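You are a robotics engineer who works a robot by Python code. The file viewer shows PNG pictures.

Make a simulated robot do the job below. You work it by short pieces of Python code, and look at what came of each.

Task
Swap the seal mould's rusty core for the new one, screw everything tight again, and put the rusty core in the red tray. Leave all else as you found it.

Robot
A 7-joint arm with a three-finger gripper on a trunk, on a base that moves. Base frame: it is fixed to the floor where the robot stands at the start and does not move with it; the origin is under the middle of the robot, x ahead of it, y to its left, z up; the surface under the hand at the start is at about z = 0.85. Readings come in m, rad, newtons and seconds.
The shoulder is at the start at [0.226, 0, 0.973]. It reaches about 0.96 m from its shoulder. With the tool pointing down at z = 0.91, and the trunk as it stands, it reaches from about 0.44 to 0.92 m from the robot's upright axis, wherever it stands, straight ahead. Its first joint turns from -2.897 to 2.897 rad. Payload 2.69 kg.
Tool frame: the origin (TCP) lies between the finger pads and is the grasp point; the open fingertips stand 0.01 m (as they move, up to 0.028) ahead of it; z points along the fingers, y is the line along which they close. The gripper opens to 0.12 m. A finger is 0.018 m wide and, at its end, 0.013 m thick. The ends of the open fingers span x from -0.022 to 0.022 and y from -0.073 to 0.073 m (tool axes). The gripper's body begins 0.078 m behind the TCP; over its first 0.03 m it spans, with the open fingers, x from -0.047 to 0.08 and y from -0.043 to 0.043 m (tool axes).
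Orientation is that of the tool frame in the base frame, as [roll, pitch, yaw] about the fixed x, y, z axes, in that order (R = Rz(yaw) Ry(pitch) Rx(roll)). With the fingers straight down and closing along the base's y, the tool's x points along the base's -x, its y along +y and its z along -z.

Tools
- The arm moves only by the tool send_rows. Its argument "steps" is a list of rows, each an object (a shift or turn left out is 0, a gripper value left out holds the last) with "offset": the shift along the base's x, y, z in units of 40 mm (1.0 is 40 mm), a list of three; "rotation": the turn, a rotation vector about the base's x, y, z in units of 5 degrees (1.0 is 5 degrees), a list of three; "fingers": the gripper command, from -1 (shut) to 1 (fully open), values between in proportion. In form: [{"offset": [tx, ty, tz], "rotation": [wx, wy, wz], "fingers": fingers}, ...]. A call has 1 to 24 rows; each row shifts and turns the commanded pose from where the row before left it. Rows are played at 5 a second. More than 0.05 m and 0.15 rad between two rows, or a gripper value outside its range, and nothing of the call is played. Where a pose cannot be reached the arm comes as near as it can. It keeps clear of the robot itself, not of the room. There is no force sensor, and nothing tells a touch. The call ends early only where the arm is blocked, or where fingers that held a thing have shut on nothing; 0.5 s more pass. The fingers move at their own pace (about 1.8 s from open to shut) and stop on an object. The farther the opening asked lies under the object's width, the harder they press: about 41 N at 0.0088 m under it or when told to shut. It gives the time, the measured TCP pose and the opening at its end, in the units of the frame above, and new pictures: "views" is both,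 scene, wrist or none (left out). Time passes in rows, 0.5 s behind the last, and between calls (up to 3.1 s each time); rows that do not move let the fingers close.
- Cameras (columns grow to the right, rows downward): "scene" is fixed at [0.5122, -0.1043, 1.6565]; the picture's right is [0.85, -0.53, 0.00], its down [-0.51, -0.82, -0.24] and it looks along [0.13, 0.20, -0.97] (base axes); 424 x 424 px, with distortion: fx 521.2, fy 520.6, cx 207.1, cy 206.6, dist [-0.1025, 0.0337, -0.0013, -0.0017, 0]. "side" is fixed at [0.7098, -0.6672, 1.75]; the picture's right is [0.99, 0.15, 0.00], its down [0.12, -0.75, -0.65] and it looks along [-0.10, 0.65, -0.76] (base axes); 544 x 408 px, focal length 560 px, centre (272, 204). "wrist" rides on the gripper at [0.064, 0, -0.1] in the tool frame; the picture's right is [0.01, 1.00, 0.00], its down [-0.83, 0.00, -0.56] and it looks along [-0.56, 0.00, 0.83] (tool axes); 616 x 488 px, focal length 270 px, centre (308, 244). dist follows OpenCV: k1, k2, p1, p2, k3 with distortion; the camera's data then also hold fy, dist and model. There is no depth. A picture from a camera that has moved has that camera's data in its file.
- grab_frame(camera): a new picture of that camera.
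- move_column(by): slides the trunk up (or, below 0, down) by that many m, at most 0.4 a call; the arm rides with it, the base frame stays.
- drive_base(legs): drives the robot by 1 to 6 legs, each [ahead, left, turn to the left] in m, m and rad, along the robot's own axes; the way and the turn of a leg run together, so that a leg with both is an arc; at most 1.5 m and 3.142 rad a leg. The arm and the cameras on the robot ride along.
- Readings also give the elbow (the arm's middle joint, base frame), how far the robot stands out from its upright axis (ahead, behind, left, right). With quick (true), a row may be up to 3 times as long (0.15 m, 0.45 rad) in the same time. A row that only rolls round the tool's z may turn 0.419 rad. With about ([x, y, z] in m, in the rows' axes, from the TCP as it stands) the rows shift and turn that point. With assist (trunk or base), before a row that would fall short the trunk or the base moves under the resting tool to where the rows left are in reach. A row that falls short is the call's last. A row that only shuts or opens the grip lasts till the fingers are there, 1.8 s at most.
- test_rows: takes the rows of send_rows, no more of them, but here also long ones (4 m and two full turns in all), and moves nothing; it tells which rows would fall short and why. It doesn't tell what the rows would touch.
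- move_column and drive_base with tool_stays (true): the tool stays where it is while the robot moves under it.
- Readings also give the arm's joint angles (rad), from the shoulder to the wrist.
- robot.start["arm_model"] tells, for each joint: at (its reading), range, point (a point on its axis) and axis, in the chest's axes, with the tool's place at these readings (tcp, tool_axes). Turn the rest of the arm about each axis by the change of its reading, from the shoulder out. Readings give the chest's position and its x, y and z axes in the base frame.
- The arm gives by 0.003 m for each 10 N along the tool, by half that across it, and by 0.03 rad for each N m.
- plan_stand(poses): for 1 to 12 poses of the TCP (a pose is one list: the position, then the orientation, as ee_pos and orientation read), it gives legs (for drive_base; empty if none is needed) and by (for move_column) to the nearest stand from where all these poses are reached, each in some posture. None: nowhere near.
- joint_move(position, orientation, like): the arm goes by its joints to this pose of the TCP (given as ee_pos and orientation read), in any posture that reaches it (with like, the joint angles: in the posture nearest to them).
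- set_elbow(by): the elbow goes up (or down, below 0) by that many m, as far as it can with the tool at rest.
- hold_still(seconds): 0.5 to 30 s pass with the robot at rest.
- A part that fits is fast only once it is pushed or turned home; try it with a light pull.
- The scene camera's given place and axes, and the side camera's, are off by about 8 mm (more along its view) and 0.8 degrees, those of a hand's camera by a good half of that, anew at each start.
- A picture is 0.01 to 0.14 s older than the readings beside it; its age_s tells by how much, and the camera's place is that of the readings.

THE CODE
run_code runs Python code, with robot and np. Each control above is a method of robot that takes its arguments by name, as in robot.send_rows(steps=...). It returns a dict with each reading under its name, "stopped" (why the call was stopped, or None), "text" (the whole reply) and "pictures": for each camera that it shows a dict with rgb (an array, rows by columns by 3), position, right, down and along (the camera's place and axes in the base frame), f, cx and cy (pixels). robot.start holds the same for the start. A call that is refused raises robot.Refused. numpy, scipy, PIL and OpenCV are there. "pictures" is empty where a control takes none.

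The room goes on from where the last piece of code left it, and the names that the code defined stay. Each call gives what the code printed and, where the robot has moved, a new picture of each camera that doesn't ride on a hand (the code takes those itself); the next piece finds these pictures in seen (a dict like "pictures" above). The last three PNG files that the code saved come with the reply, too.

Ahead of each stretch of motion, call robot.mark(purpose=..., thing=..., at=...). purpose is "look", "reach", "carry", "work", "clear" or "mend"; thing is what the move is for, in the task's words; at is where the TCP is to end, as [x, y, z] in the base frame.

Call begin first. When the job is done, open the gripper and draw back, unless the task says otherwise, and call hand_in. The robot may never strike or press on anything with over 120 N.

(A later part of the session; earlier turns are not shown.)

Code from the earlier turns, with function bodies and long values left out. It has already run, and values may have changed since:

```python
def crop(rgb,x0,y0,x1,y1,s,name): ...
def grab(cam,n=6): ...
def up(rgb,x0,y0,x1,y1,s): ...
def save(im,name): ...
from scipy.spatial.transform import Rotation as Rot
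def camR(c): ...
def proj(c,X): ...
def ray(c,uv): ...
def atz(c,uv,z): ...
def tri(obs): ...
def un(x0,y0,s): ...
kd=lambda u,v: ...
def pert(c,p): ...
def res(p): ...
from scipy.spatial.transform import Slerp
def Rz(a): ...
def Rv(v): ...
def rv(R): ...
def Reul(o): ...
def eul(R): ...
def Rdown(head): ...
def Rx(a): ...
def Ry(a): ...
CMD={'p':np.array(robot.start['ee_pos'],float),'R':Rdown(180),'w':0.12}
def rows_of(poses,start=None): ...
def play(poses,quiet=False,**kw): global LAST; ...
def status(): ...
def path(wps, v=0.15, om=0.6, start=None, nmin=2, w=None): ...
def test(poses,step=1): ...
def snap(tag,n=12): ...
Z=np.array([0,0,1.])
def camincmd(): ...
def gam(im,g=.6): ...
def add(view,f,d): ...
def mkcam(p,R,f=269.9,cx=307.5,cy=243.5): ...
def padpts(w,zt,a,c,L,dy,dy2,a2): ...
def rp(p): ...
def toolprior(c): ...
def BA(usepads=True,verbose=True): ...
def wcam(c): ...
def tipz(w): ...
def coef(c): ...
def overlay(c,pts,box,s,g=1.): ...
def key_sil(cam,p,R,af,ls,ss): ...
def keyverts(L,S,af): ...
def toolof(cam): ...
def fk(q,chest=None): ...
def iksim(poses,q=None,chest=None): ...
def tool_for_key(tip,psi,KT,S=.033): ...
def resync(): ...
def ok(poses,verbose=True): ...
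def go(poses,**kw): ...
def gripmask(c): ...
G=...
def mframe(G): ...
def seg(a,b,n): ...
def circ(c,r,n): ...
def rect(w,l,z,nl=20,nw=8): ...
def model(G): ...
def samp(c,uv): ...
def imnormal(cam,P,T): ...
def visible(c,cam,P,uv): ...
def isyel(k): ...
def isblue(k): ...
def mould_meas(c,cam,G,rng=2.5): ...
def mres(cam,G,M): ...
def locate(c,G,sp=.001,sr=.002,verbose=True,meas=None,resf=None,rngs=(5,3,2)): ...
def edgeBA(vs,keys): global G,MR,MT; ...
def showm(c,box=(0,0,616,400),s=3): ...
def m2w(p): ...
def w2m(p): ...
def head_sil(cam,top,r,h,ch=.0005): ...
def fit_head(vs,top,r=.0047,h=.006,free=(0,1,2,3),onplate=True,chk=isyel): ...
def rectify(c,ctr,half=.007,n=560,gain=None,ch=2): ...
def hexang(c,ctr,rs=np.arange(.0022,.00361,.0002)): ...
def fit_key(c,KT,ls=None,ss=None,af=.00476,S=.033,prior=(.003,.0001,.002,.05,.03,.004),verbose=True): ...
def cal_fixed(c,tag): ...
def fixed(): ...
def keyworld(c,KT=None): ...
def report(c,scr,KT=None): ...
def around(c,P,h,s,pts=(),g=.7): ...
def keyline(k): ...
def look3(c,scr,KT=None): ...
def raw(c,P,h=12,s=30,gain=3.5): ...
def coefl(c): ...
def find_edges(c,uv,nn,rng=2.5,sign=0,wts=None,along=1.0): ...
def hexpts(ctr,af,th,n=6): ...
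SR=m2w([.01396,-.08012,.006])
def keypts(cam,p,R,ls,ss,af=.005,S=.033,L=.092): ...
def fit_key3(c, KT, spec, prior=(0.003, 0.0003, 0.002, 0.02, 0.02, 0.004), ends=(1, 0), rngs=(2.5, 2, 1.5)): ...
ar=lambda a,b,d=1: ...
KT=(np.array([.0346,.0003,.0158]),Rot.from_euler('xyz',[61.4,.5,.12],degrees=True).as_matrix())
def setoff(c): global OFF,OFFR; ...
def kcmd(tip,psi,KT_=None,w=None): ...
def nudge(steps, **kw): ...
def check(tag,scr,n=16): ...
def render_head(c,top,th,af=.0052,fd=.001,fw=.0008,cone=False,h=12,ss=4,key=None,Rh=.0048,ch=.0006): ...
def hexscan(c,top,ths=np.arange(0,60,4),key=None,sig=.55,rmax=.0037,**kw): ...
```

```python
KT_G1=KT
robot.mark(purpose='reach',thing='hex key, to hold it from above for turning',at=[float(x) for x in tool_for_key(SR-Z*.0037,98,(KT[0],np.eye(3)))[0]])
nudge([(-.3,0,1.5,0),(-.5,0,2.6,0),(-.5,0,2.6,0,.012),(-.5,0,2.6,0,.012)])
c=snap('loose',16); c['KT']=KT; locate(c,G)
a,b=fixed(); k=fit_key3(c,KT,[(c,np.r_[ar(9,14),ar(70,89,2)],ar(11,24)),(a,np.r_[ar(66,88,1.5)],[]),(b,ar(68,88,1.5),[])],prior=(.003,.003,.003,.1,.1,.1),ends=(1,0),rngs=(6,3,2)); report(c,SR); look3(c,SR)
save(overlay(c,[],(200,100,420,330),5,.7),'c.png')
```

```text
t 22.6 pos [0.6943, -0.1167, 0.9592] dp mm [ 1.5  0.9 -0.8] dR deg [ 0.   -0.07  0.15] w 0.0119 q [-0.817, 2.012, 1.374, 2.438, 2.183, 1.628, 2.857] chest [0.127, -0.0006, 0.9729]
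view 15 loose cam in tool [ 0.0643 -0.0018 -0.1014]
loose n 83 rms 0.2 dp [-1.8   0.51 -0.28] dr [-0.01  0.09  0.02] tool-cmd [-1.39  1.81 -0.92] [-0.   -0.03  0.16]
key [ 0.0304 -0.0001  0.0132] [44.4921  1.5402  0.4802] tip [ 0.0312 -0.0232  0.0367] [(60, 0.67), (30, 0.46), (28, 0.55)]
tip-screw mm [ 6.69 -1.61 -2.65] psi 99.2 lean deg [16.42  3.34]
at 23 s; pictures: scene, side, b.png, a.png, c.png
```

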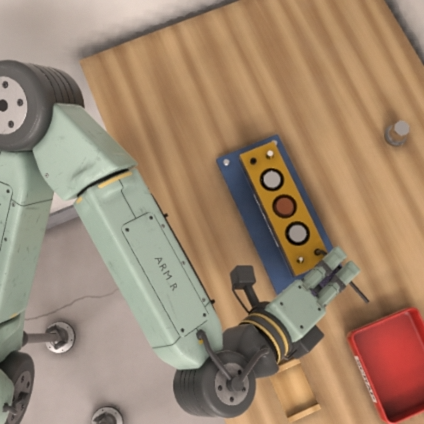

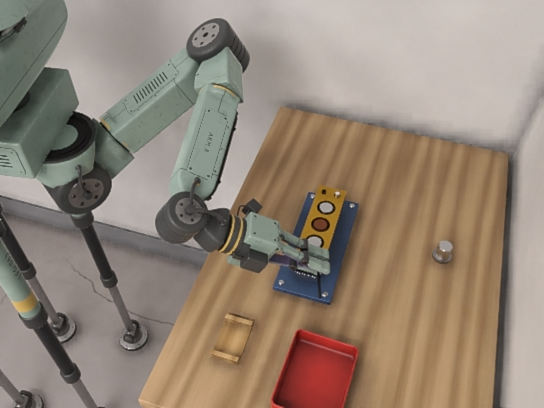

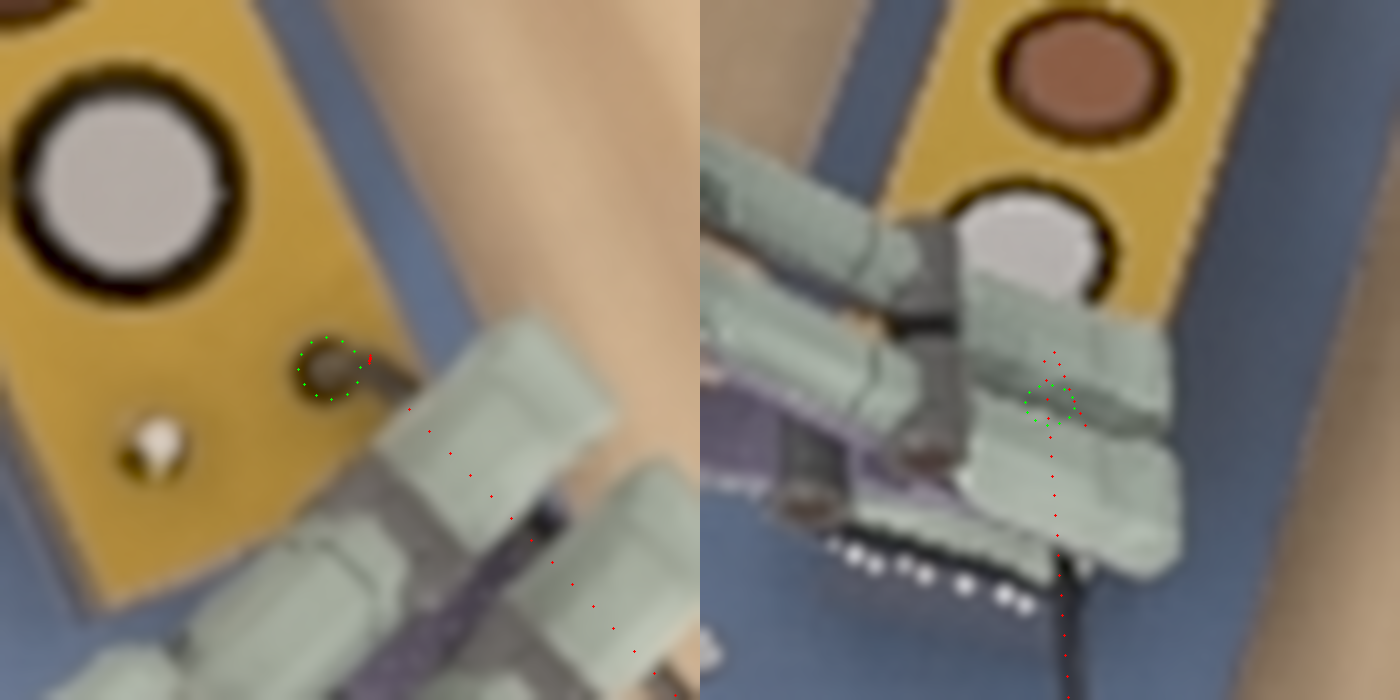

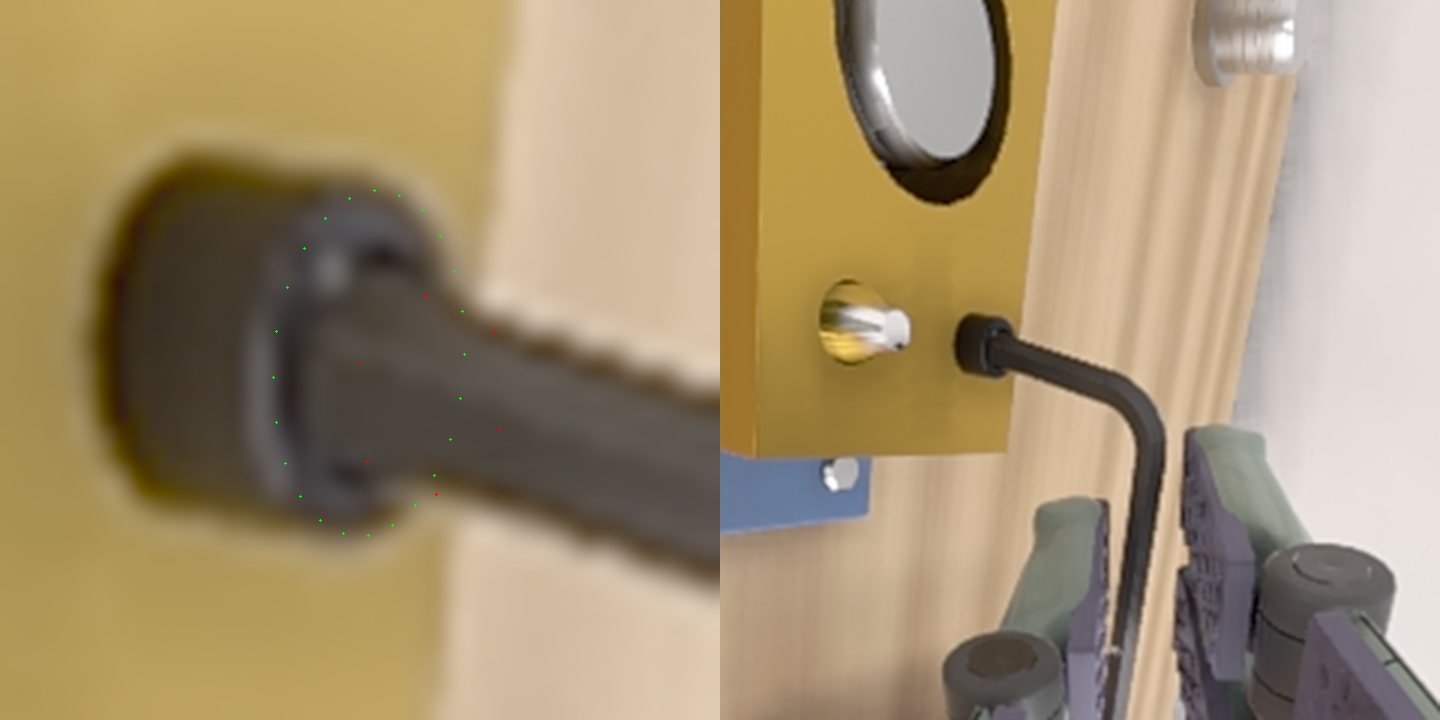

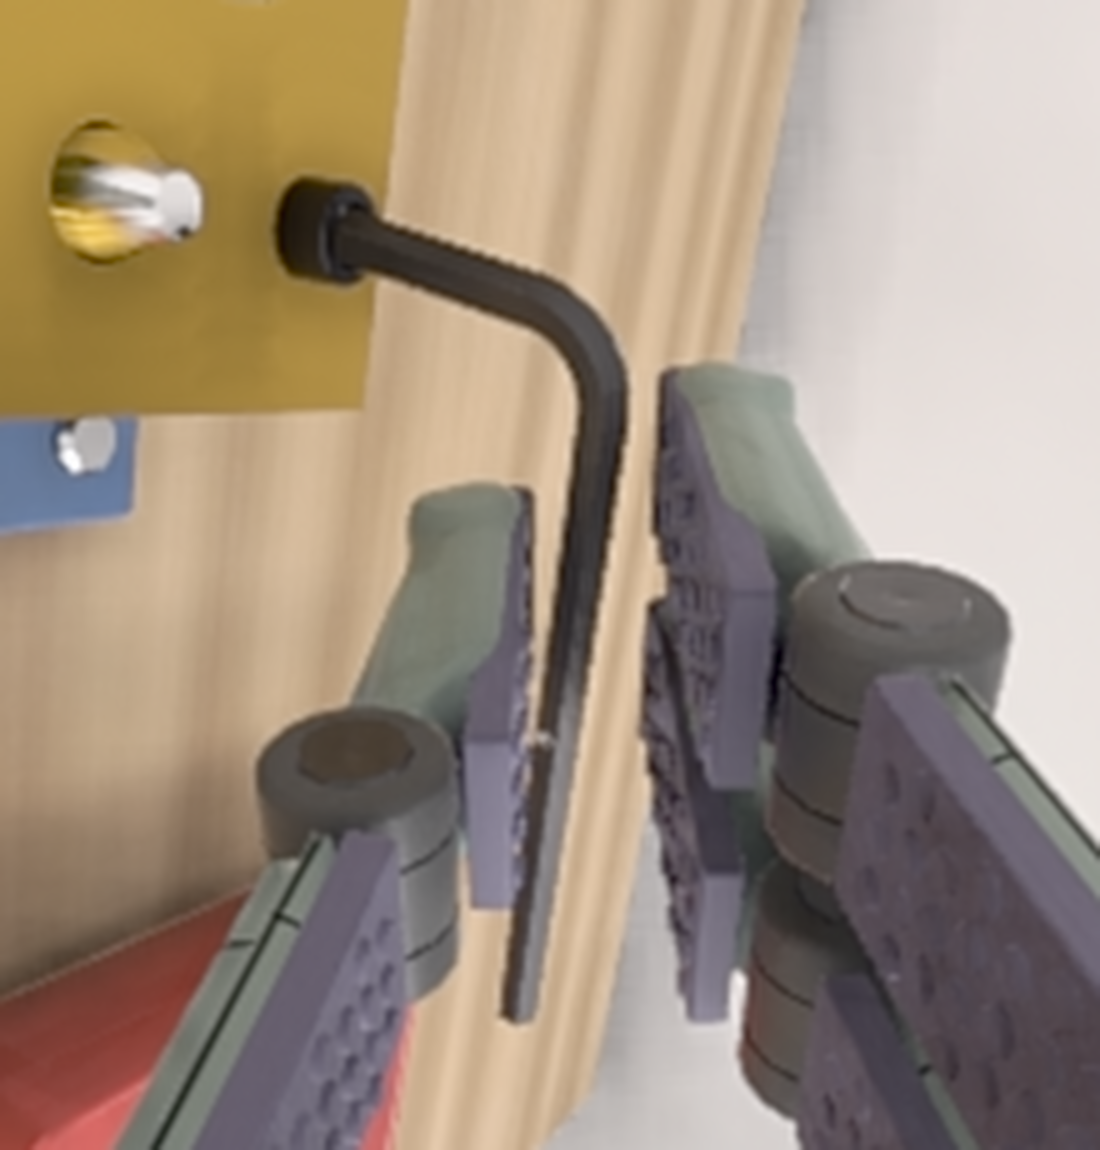

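```python
def key_in_socket(c,scr,psi,droop,roll=0,depth=.0033):
    Rk=Rdown(psi)@Ry(droop)@Rx(roll); p=scr-Z*depth-Rk[:,2]*.033; tp,tR=c['tool']; return tR.T@(p-tp),tR.T@Rk
def keyangles(c,KT=None):
    p,R=keyworld(c,KT); psi=np.degrees(np.arctan2(R[1,0],R[0,0]))%360; e=Rot.from_matrix(Rdown(psi).T@R).as_euler('YXZ',degrees=True); print('psi %.1f droop %.1f roll %.1f'%(psi,e[0],e[1])); return psi,e[0],e[1]
k0=key_in_socket(c,SR,98,7.5)
k=fit_key3(c,k0,[(c,np.r_[ar(9,30),ar(75,89,2)],ar(11,24)),(a,np.r_[ar(66,88,1.5)],[]),(b,ar(68,88,1.5),[])],prior=(.003,.003,.003,.1,.1,.1),ends=(1,0),rngs=(4,3,2)); report(c,SR); keyangles(c)
for t in(.01,.02,.03,.04,.05,.06): print(t,k[0]-k[1][:,0]*t)
look3(c,SR)
save(overlay(c,[(keypts(c['cam'],*keyworld(c),ar(9,90,2),ar(9,30,2))[0],(255,0,0))],(200,100,420,330),5,.7),'c.png')
```

```text
key [0.0296 0.0009 0.0146] [57.1514  4.1841  5.6929] tip [ 0.0336 -0.0265  0.0324] [(90, 0.14), (30, 0.14), (26, 0.3)]
tip-screw mm [ 1.11  0.01 -3.52] psi 99.1 lean deg [3.5  7.14]
psi 99.1 droop 6.5 roll -4.6
0.01 [ 0.0196 -0.      0.0153]
0.02 [ 0.0097 -0.001   0.016 ]
0.03 [-0.0002 -0.002   0.0168]
0.04 [-0.0101 -0.003   0.0175]
0.05 [-0.0201 -0.004   0.0182]
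0.06 [-0.03  -0.005  0.019]
at 23 s; pictures: b.png, a.png, c.png
```

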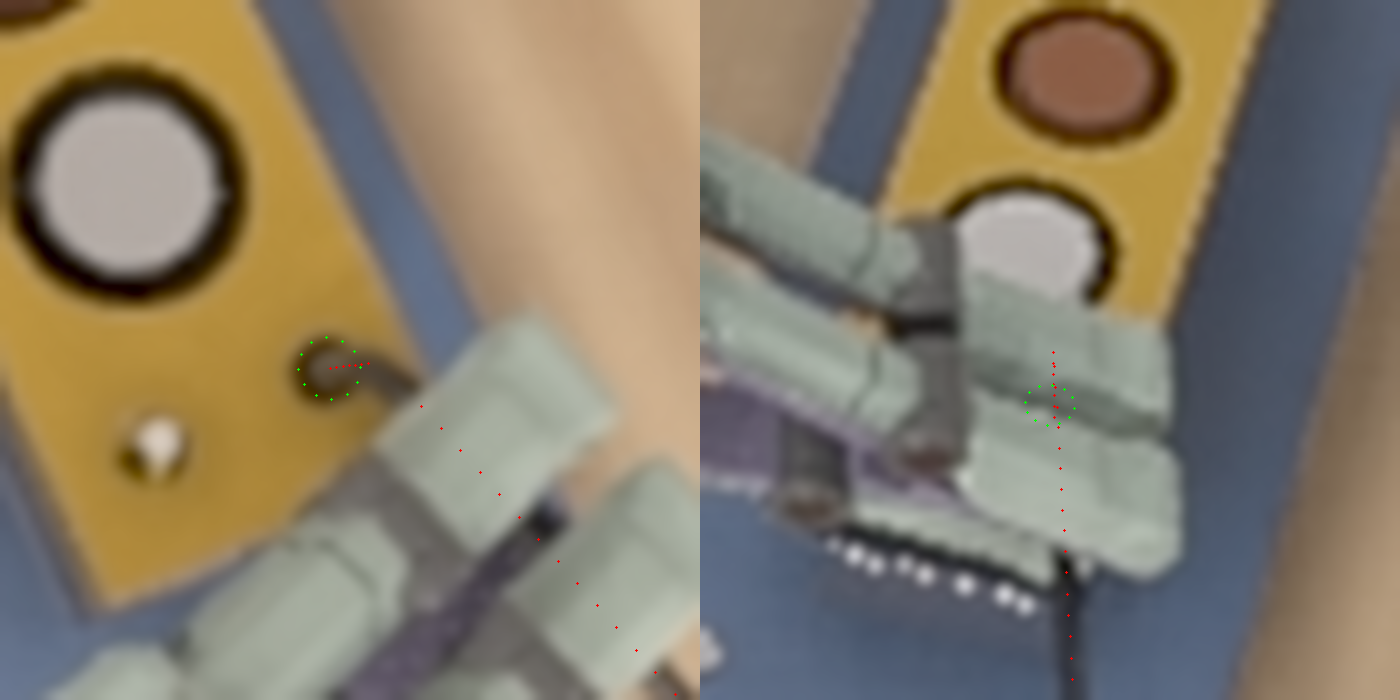

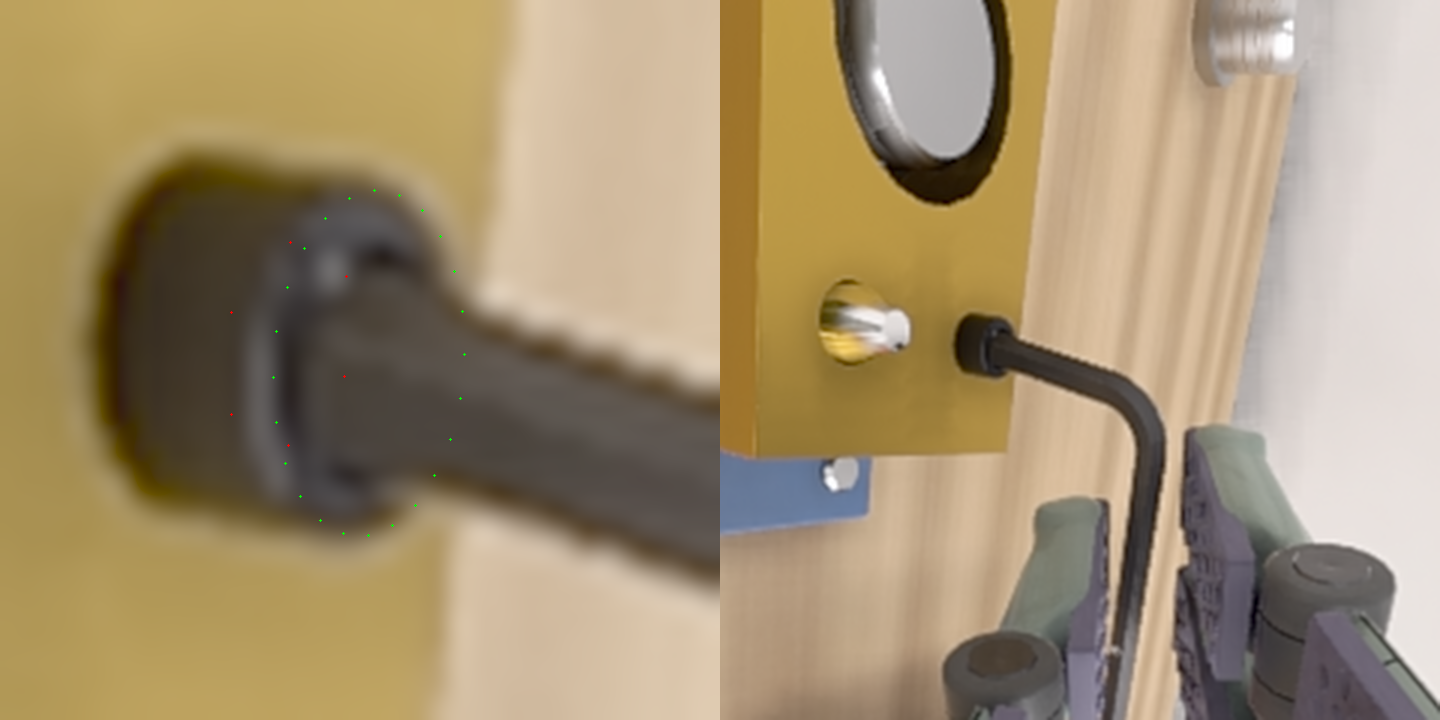

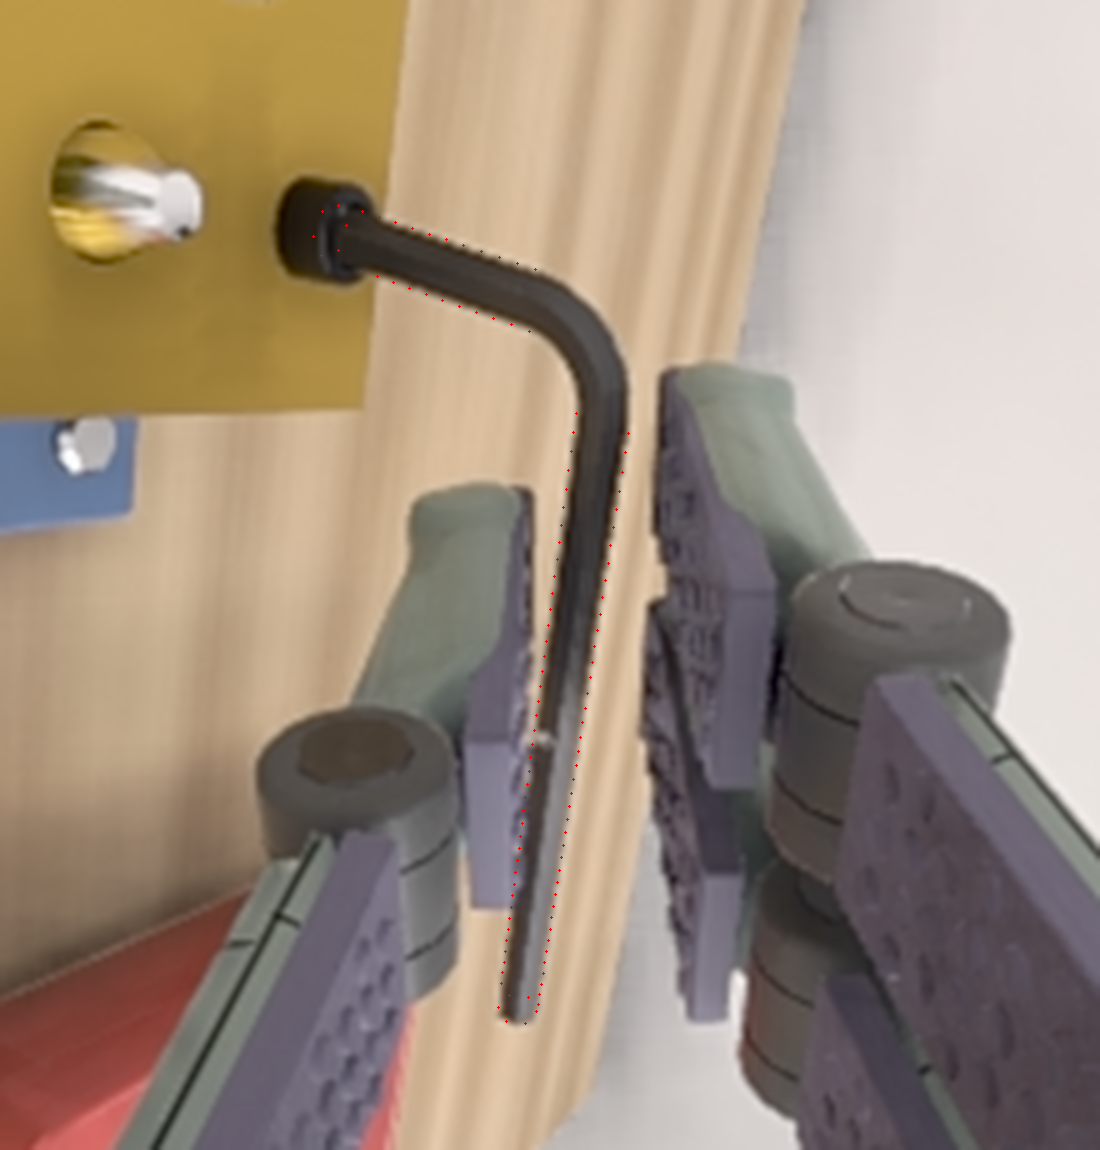

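```python
nudge([(0,0,0,0,.018)])
c=snap('loose2',16); c['KT']=k; locate(c,G)
a,b=fixed()
def fit_loose(c,scr,psi,droops=(6,9,12,15),rolls=(0,),extra=(),ls=None,ss=None):
    best=None; ls=np.r_[ar(9,30),ar(75,89,2)] if ls is None else ls; ss=ar(11,24) if ss is None else ss
    for dr in droops:
      for ro in rolls:
        k0=key_in_socket(c,scr,psi,dr,ro); P,N=key_sil(c['cam'],*keyworld(c,k0),.005,ls,ss); s=(samp(c,P+2*N).mean(1)/(samp(c,P-2*N).mean(1)+10)); s=np.log(s+.01).mean()
        if best is None or s>best[0]: best=(s,k0,dr,ro)
    print('start',best[2:])
    k=fit_key3(c,best[1],[(c,ls,ss)]+list(extra),prior=(.002,.002,.002,.06,.06,.06),ends=(1,0),rngs=(4,3,2)); report(c,scr); keyangles(c)
    for t in(.02,.04,.06): print(t,k[0]-k[1][:,0]*t)
    look3(c,scr); save(overlay(c,[(keypts(c['cam'],*keyworld(c),ar(9,90,2),ar(9,30,2))[0],(255,0,0))],(200,100,420,330),5,.7),'c.png'); return k
k=fit_loose(c,SR,99,np.arange(5,16,.5),(-6,-4,-2,0,2),[(a,ar(66,88,1.5),[]),(b,ar(68,88,1.5),[])])
```

```text
t 23.2 pos [0.6943, -0.1167, 0.9593] dp mm [ 1.5  0.9 -0.7] dR deg [ 0.   -0.07  0.15] w 0.0178 q [-0.817, 2.012, 1.374, 2.438, 2.183, 1.628, 2.859] chest [0.127, -0.0006, 0.973]
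view 16 loose2 cam in tool [ 0.0643 -0.0018 -0.1014]
loose2 n 83 rms 0.18 dp [-1.86  0.47 -0.21] dr [0.   0.06 0.02] tool-cmd [-1.45  1.77 -0.76] [ 0.01 -0.05  0.15]
start (np.float64(6.0), -4)
key [0.0296 0.0008 0.0147] [57.2674  4.1666  5.7073] tip [ 0.0336 -0.0267  0.0325] [(90, 0.15), (30, 0.14), (26, 0.31)]
tip-screw mm [ 1.09 -0.01 -3.51] psi 99.0 lean deg [3.41 7.13]
psi 99.0 droop 6.5 roll -4.5
0.02 [ 0.0097 -0.0011  0.0162]
0.04 [-0.0101 -0.0031  0.0176]
0.06 [-0.03   -0.0051  0.0191]
at 23 s; pictures: scene, side, b.png, a.png, c.png
```

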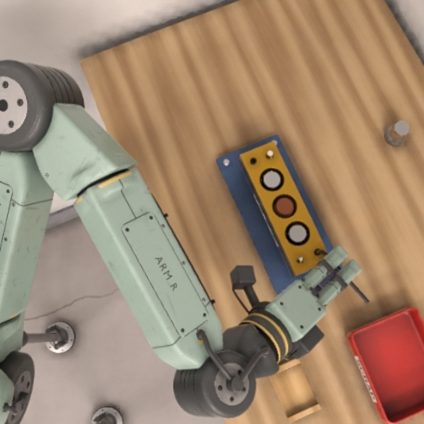

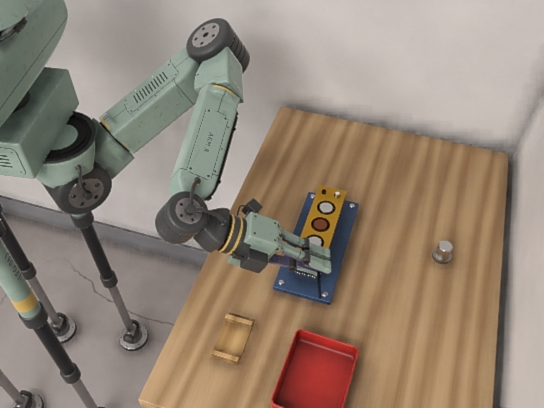

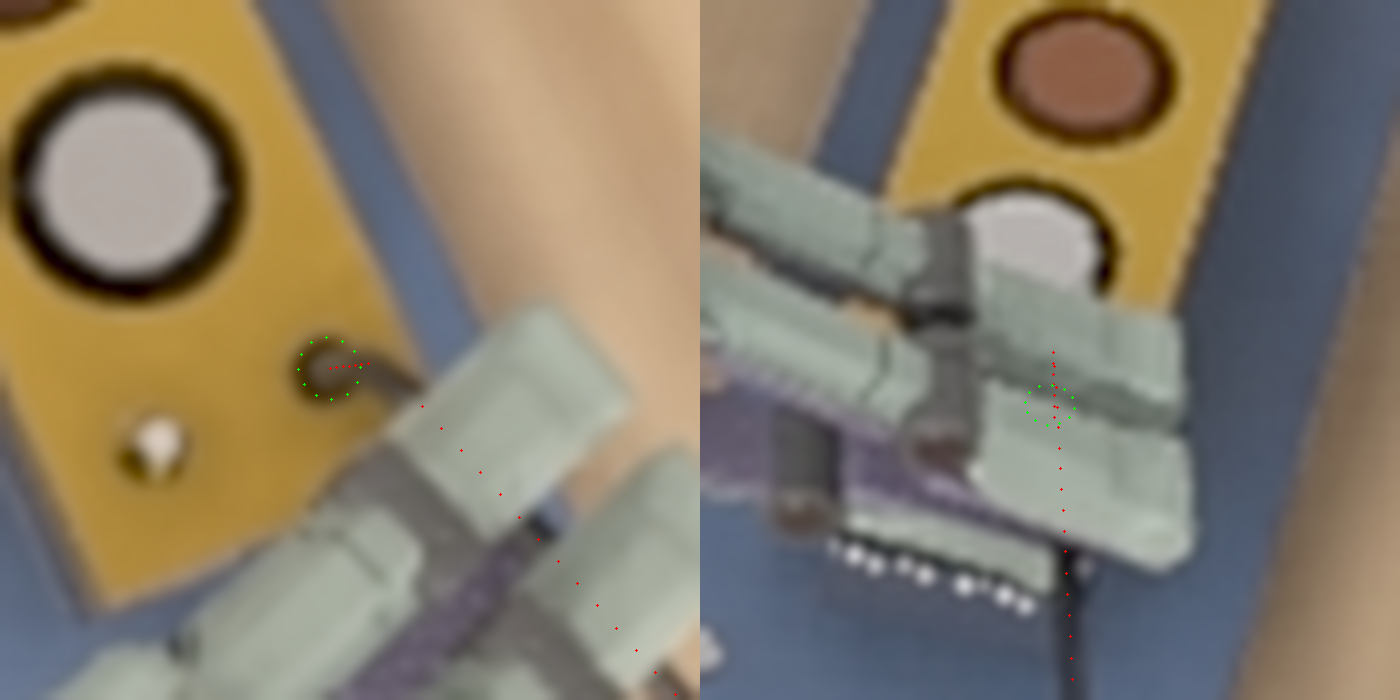

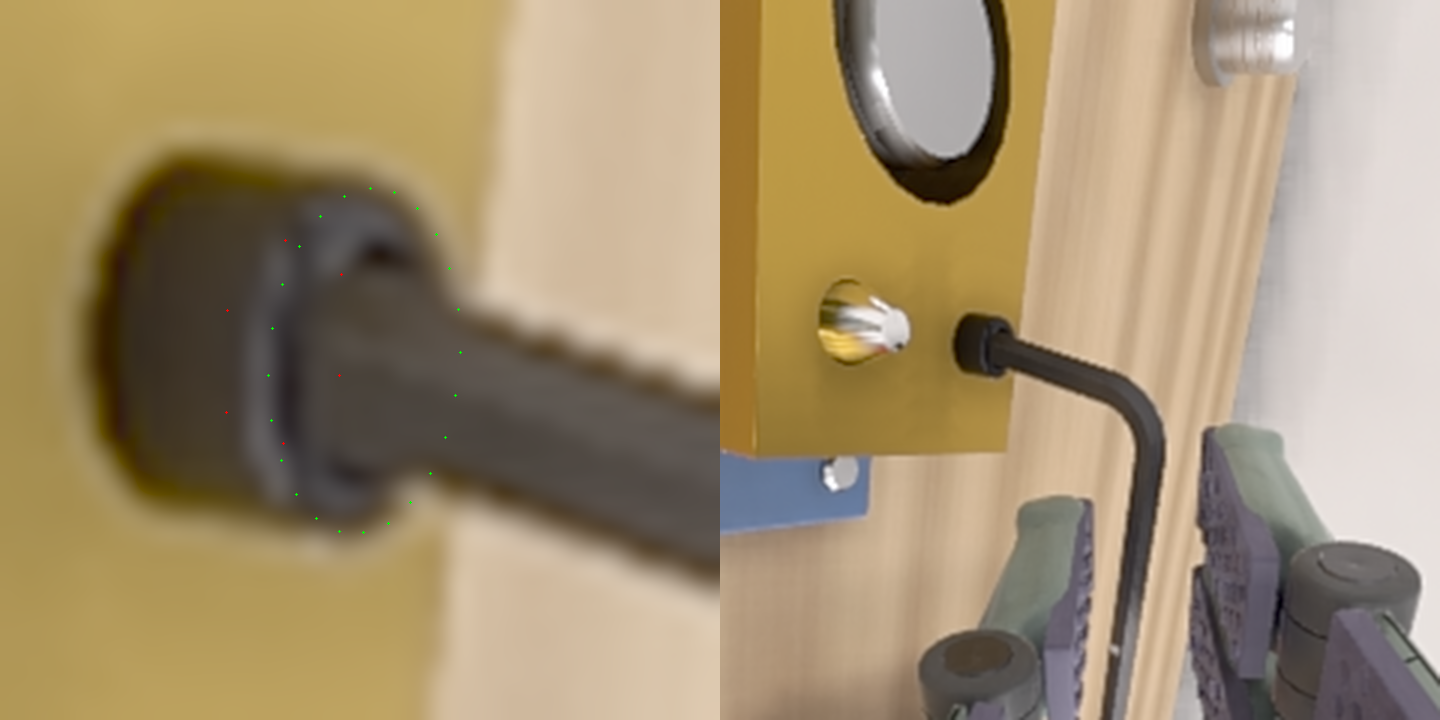

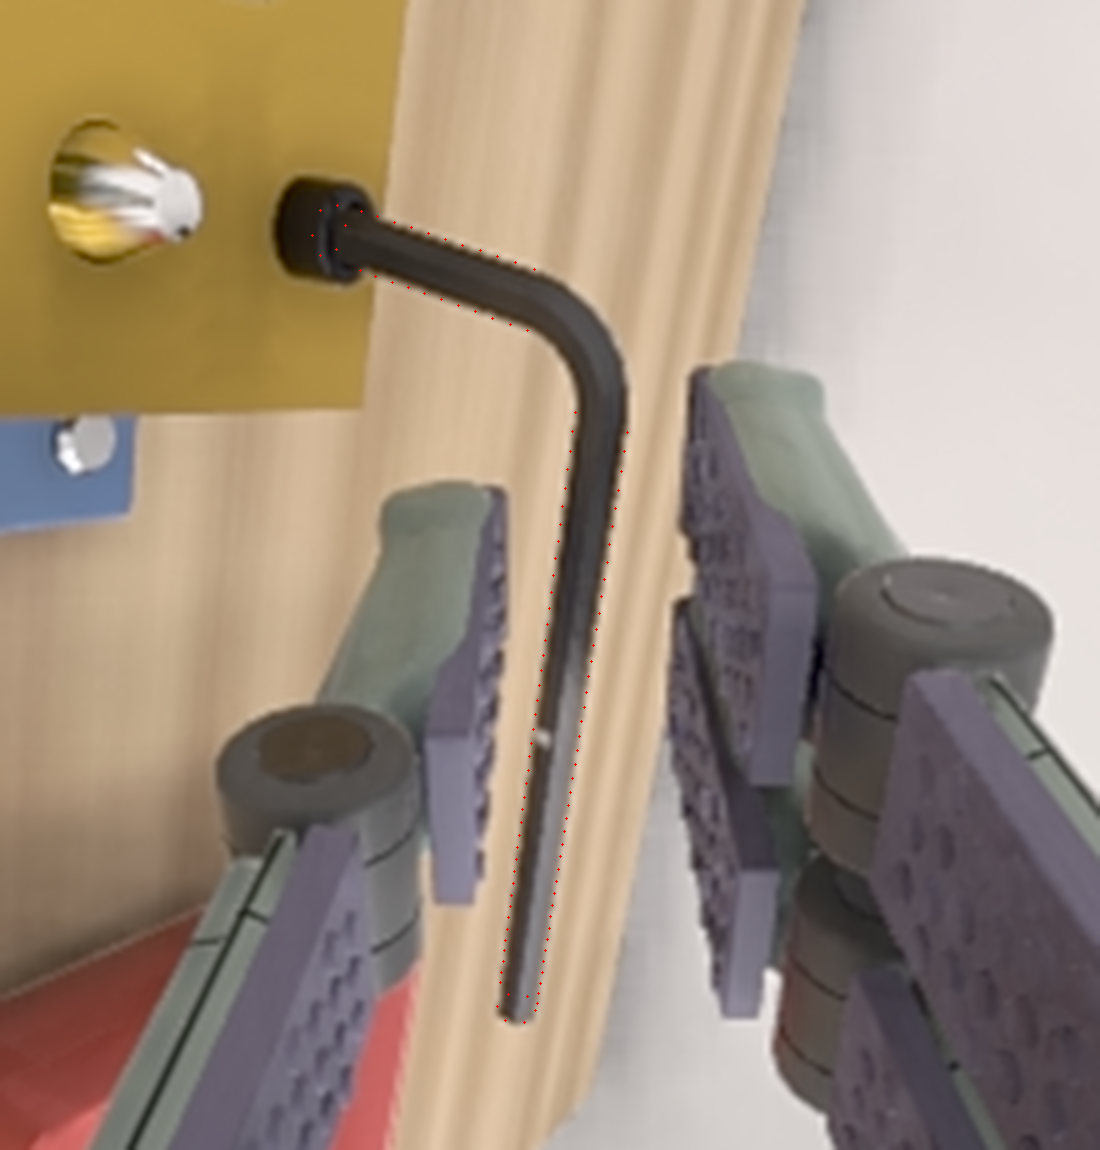

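```python
setoff(c); OFF=np.array([-.0006,.0009,-.0005]); OFFR=np.eye(3)
kp,kR=keyworld(c)
KT2=(np.array([.035,0,.016]),np.eye(3))
Rk_g=Rdown(99)@Ry(6.5)@Rx(-2)
piv=kp-kR[:,0]*.035
def roll_path(piv,Rend,pin_end,n,w=None):
    # swing the tool about a point of the key that stays between the pads
    pin0=CMD['R'].T@(piv-OFF-CMD['p']); sl=Slerp([0,1],Rot.from_matrix([CMD['R'],Rend])); wt=np.ones(n); wt[0]=wt[-1]=.5; out=[]
    for t in np.minimum(np.cumsum(wt)/wt.sum(),1):
        R=sl(t).as_matrix(); out.append((piv-OFF-R@(pin0+(np.array(pin_end)-pin0)*t),R,w))
    return out
pp=roll_path(piv,Rk_g,[0,0,.016],10)
print(ok(pp)); print(iksim(pp)[:,[1,3,5,6]])
for e in (380,400,420,440,460):
    p2=pp+[kcmd(SR-Z*.0037,s,KT2) for s in np.arange(99,e,10)]; print(e,ok(p2),iksim(p2)[-1])
```

```text
would fall short: row 4, 5, 6, 7, 8, 9 (row 4: joint 2, 7 at its end (1 is at the shoulder); short by 0.003 m and 0.122 rad; another posture of the arm reaches the last pose; with assist the robot looks for a place from which the rows are in reach)
False
[[2.0065 2.4048 1.6175 2.9025]
 [1.9981 2.3321 1.6094 2.9835]
 [1.9905 2.2518 1.6156 3.0616]
 [1.9834 2.1655 1.634  3.1352]
 [1.9764 2.0743 1.663  3.2035]
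 [1.9691 1.9791 1.7008 3.2661]
 [1.9609 1.8806 1.7461 3.323 ]
 [1.9514 1.7794 1.7976 3.3743]
 [1.9402 1.6756 1.8546 3.4202]
 [1.9334 1.6229 1.8854 3.4411]]
would fall short: row 2, 3, 4, 5, 6, 7 (row 2: joint 2, 7 at its end (1 is at the shoulder); short by 0.003 m and 0.122 rad; another posture of the arm reaches the last pose; with assist the robot looks for a place from which the rows are in reach)
380 False [-0.7922  2.6582  1.85    1.7825  0.4894  1.2542 -0.9613]
would fall short: row 2, 3, 4, 5, 6, 7 (row 2: joint 2, 7 at its end (1 is at the shoulder); short by 0.003 m and 0.122 rad; another posture of the arm reaches the last pose; with assist the robot looks for a place from which the rows are in reach)
400 False [-0.6989  2.6916  1.9545  1.7545  0.4405  1.2403 -1.2828]
would fall short: row 2, 3, 4, 5, 6, 7 (row 2: joint 2, 7 at its end (1 is at the shoulder); short by 0.003 m and 0.122 rad; another posture of the arm reaches the last pose; with assist the robot looks for a place from which the rows are in reach)
420 False [-0.6027  2.704   2.0581  1.7162  0.4075  1.2371 -1.6088]
would fall short: row 2, 3, 4, 5, 6, 7 (row 2: joint 2, 7 at its end (1 is at the shoulder); short by 0.003 m and 0.122 rad; another posture of the arm reaches the last pose; with assist the robot looks for a place from which the rows are in reach)
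440 False [-0.5149  2.7033  2.1557  1.6722  0.3834  1.2401 -1.9333]
would fall short: row 2, 3, 4, 5 (row 2: joint 2, 7 at its end (1 is at the shoulder); short by 0.006 m and 0.349 rad; another posture of the arm reaches the last pose; with assist the robot looks for a place from which the rows are in reach)
460 False [-0.4407  2.6973  2.2467  1.6276  0.3617  1.2454 -2.2519]
at 23 s; pictures: scene, side
```

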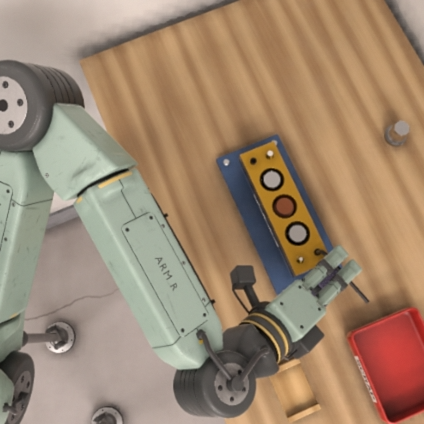

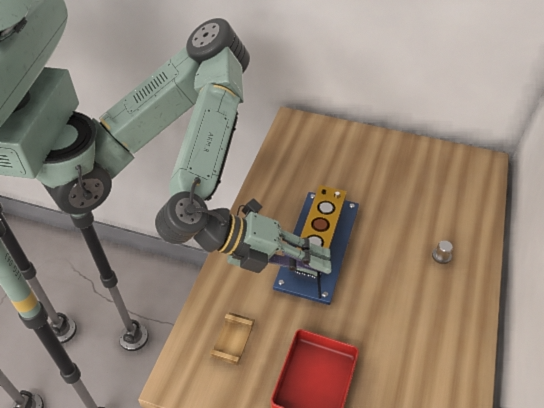

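```python
Rf=Rk_g@Rz(180)
pf=piv-Rf@np.array([0,0,.016])-OFF
back=CMD['p']-CMD['R'][:,2]*.024
Ra=Rdown(128)@Rx(-28); Rb=Rdown(175)
pp=path([(back,CMD['R']),(piv+np.array([-.02,-.01,.05]),Ra),(piv+Z*.055,Rb),(pf-Rf[:,2]*.03,Rf)],v=.07,om=.72)
pp=[(p,R,.018 if i<3 else .02) for i,(p,R,_) in enumerate(pp)]
pp+=path([(pf,Rf)],v=.05,start={'p':pp[-1][0],'R':Rf},w=.02)
def clearance(poses,kw):
    K=keyline(kw); out=[]
    for p,R,w in poses:
        w=CMD['w'] if w is None else w; Q=(K-p-OFF)@R; d=1
        for xc,s in((0,-1),(.013,1),(-.013,1)):
            ctr=np.array([xc,s*(w/2+.008),tipz(w)-.03]); d=min(d,np.linalg.norm(np.maximum(abs(Q-ctr)-[.009,.008,.03],0),axis=1).min())
        out.append(round((d-.0029)*1e3,1))
    return out
print(len(pp),np.array(clearance(pp,(kp,kR))),ok(pp))
robot.mark(purpose='reach',thing='hex key, to hold it from above for turning',at=[float(x) for x in pf])
if min(clearance(pp,(kp,kR)))>1.5:
    go(pp)
    c=snap('flipped',16); tp,tR=toolprior(c); c['KT']=(tR.T@(kp-tp),tR.T@kR); locate(c,G)
    k=fit_loose(c,SR,99,np.arange(5,9,.5),(-4,-2,0,2),ls=np.r_[ar(12,40,2),ar(56,89,2)],ss=[])
    save(up(c['rgb'],0,0,616,488,2),'c.png')
```

```text
32 [ 3.3  9.8 12.8 15.  17.3 19.7 21.5 22.4 22.2 22.  22.  22.5 22.3 21.3 20.5 20.7 20.7 20.6 20.4 20.2 19.9 19.5 19.  18.3 17.6 17.3 17.4 17.6 13.5  7.5  7.1
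  7.1] True
t 30.4 pos [0.7049, -0.12, 0.9634] dp mm [-1.3  1.8 -1.7] dR deg [ 0.04 -0.03  0.04] w 0.0214 q [-0.6, 2.014, 1.393, 1.625, 1.185, 1.805, 0.332] chest [0.1259, -0.001, 0.9734]
view 17 flipped cam in tool [ 0.0644 -0.0023 -0.1003]
flipped n 74 rms 0.12 dp [-0.03  0.86  0.49] dr [0.02 0.03 0.02] tool-cmd [-0.55  2.09 -0.9 ] [ 0.02 -0.01  0.01]
start (np.float64(8.5), -4)
key [-0.0342  0.0016  0.0197] [  2.0394  -2.754  179.1295] tip [-0.0326  0.0027  0.0526] [(66, 0.22)]
tip-screw mm [-2.51 -1.42 -7.95] psi 99.8 lean deg [-0.57  3.69]
psi 99.8 droop 3.7 roll -0.1
0.02 [-0.0142  0.0013  0.0187]
0.04 [0.0058 0.001  0.0177]
0.06 [0.0258 0.0007 0.0168]
at 30 s; pictures: scene, side, b.png, a.png, c.png
```

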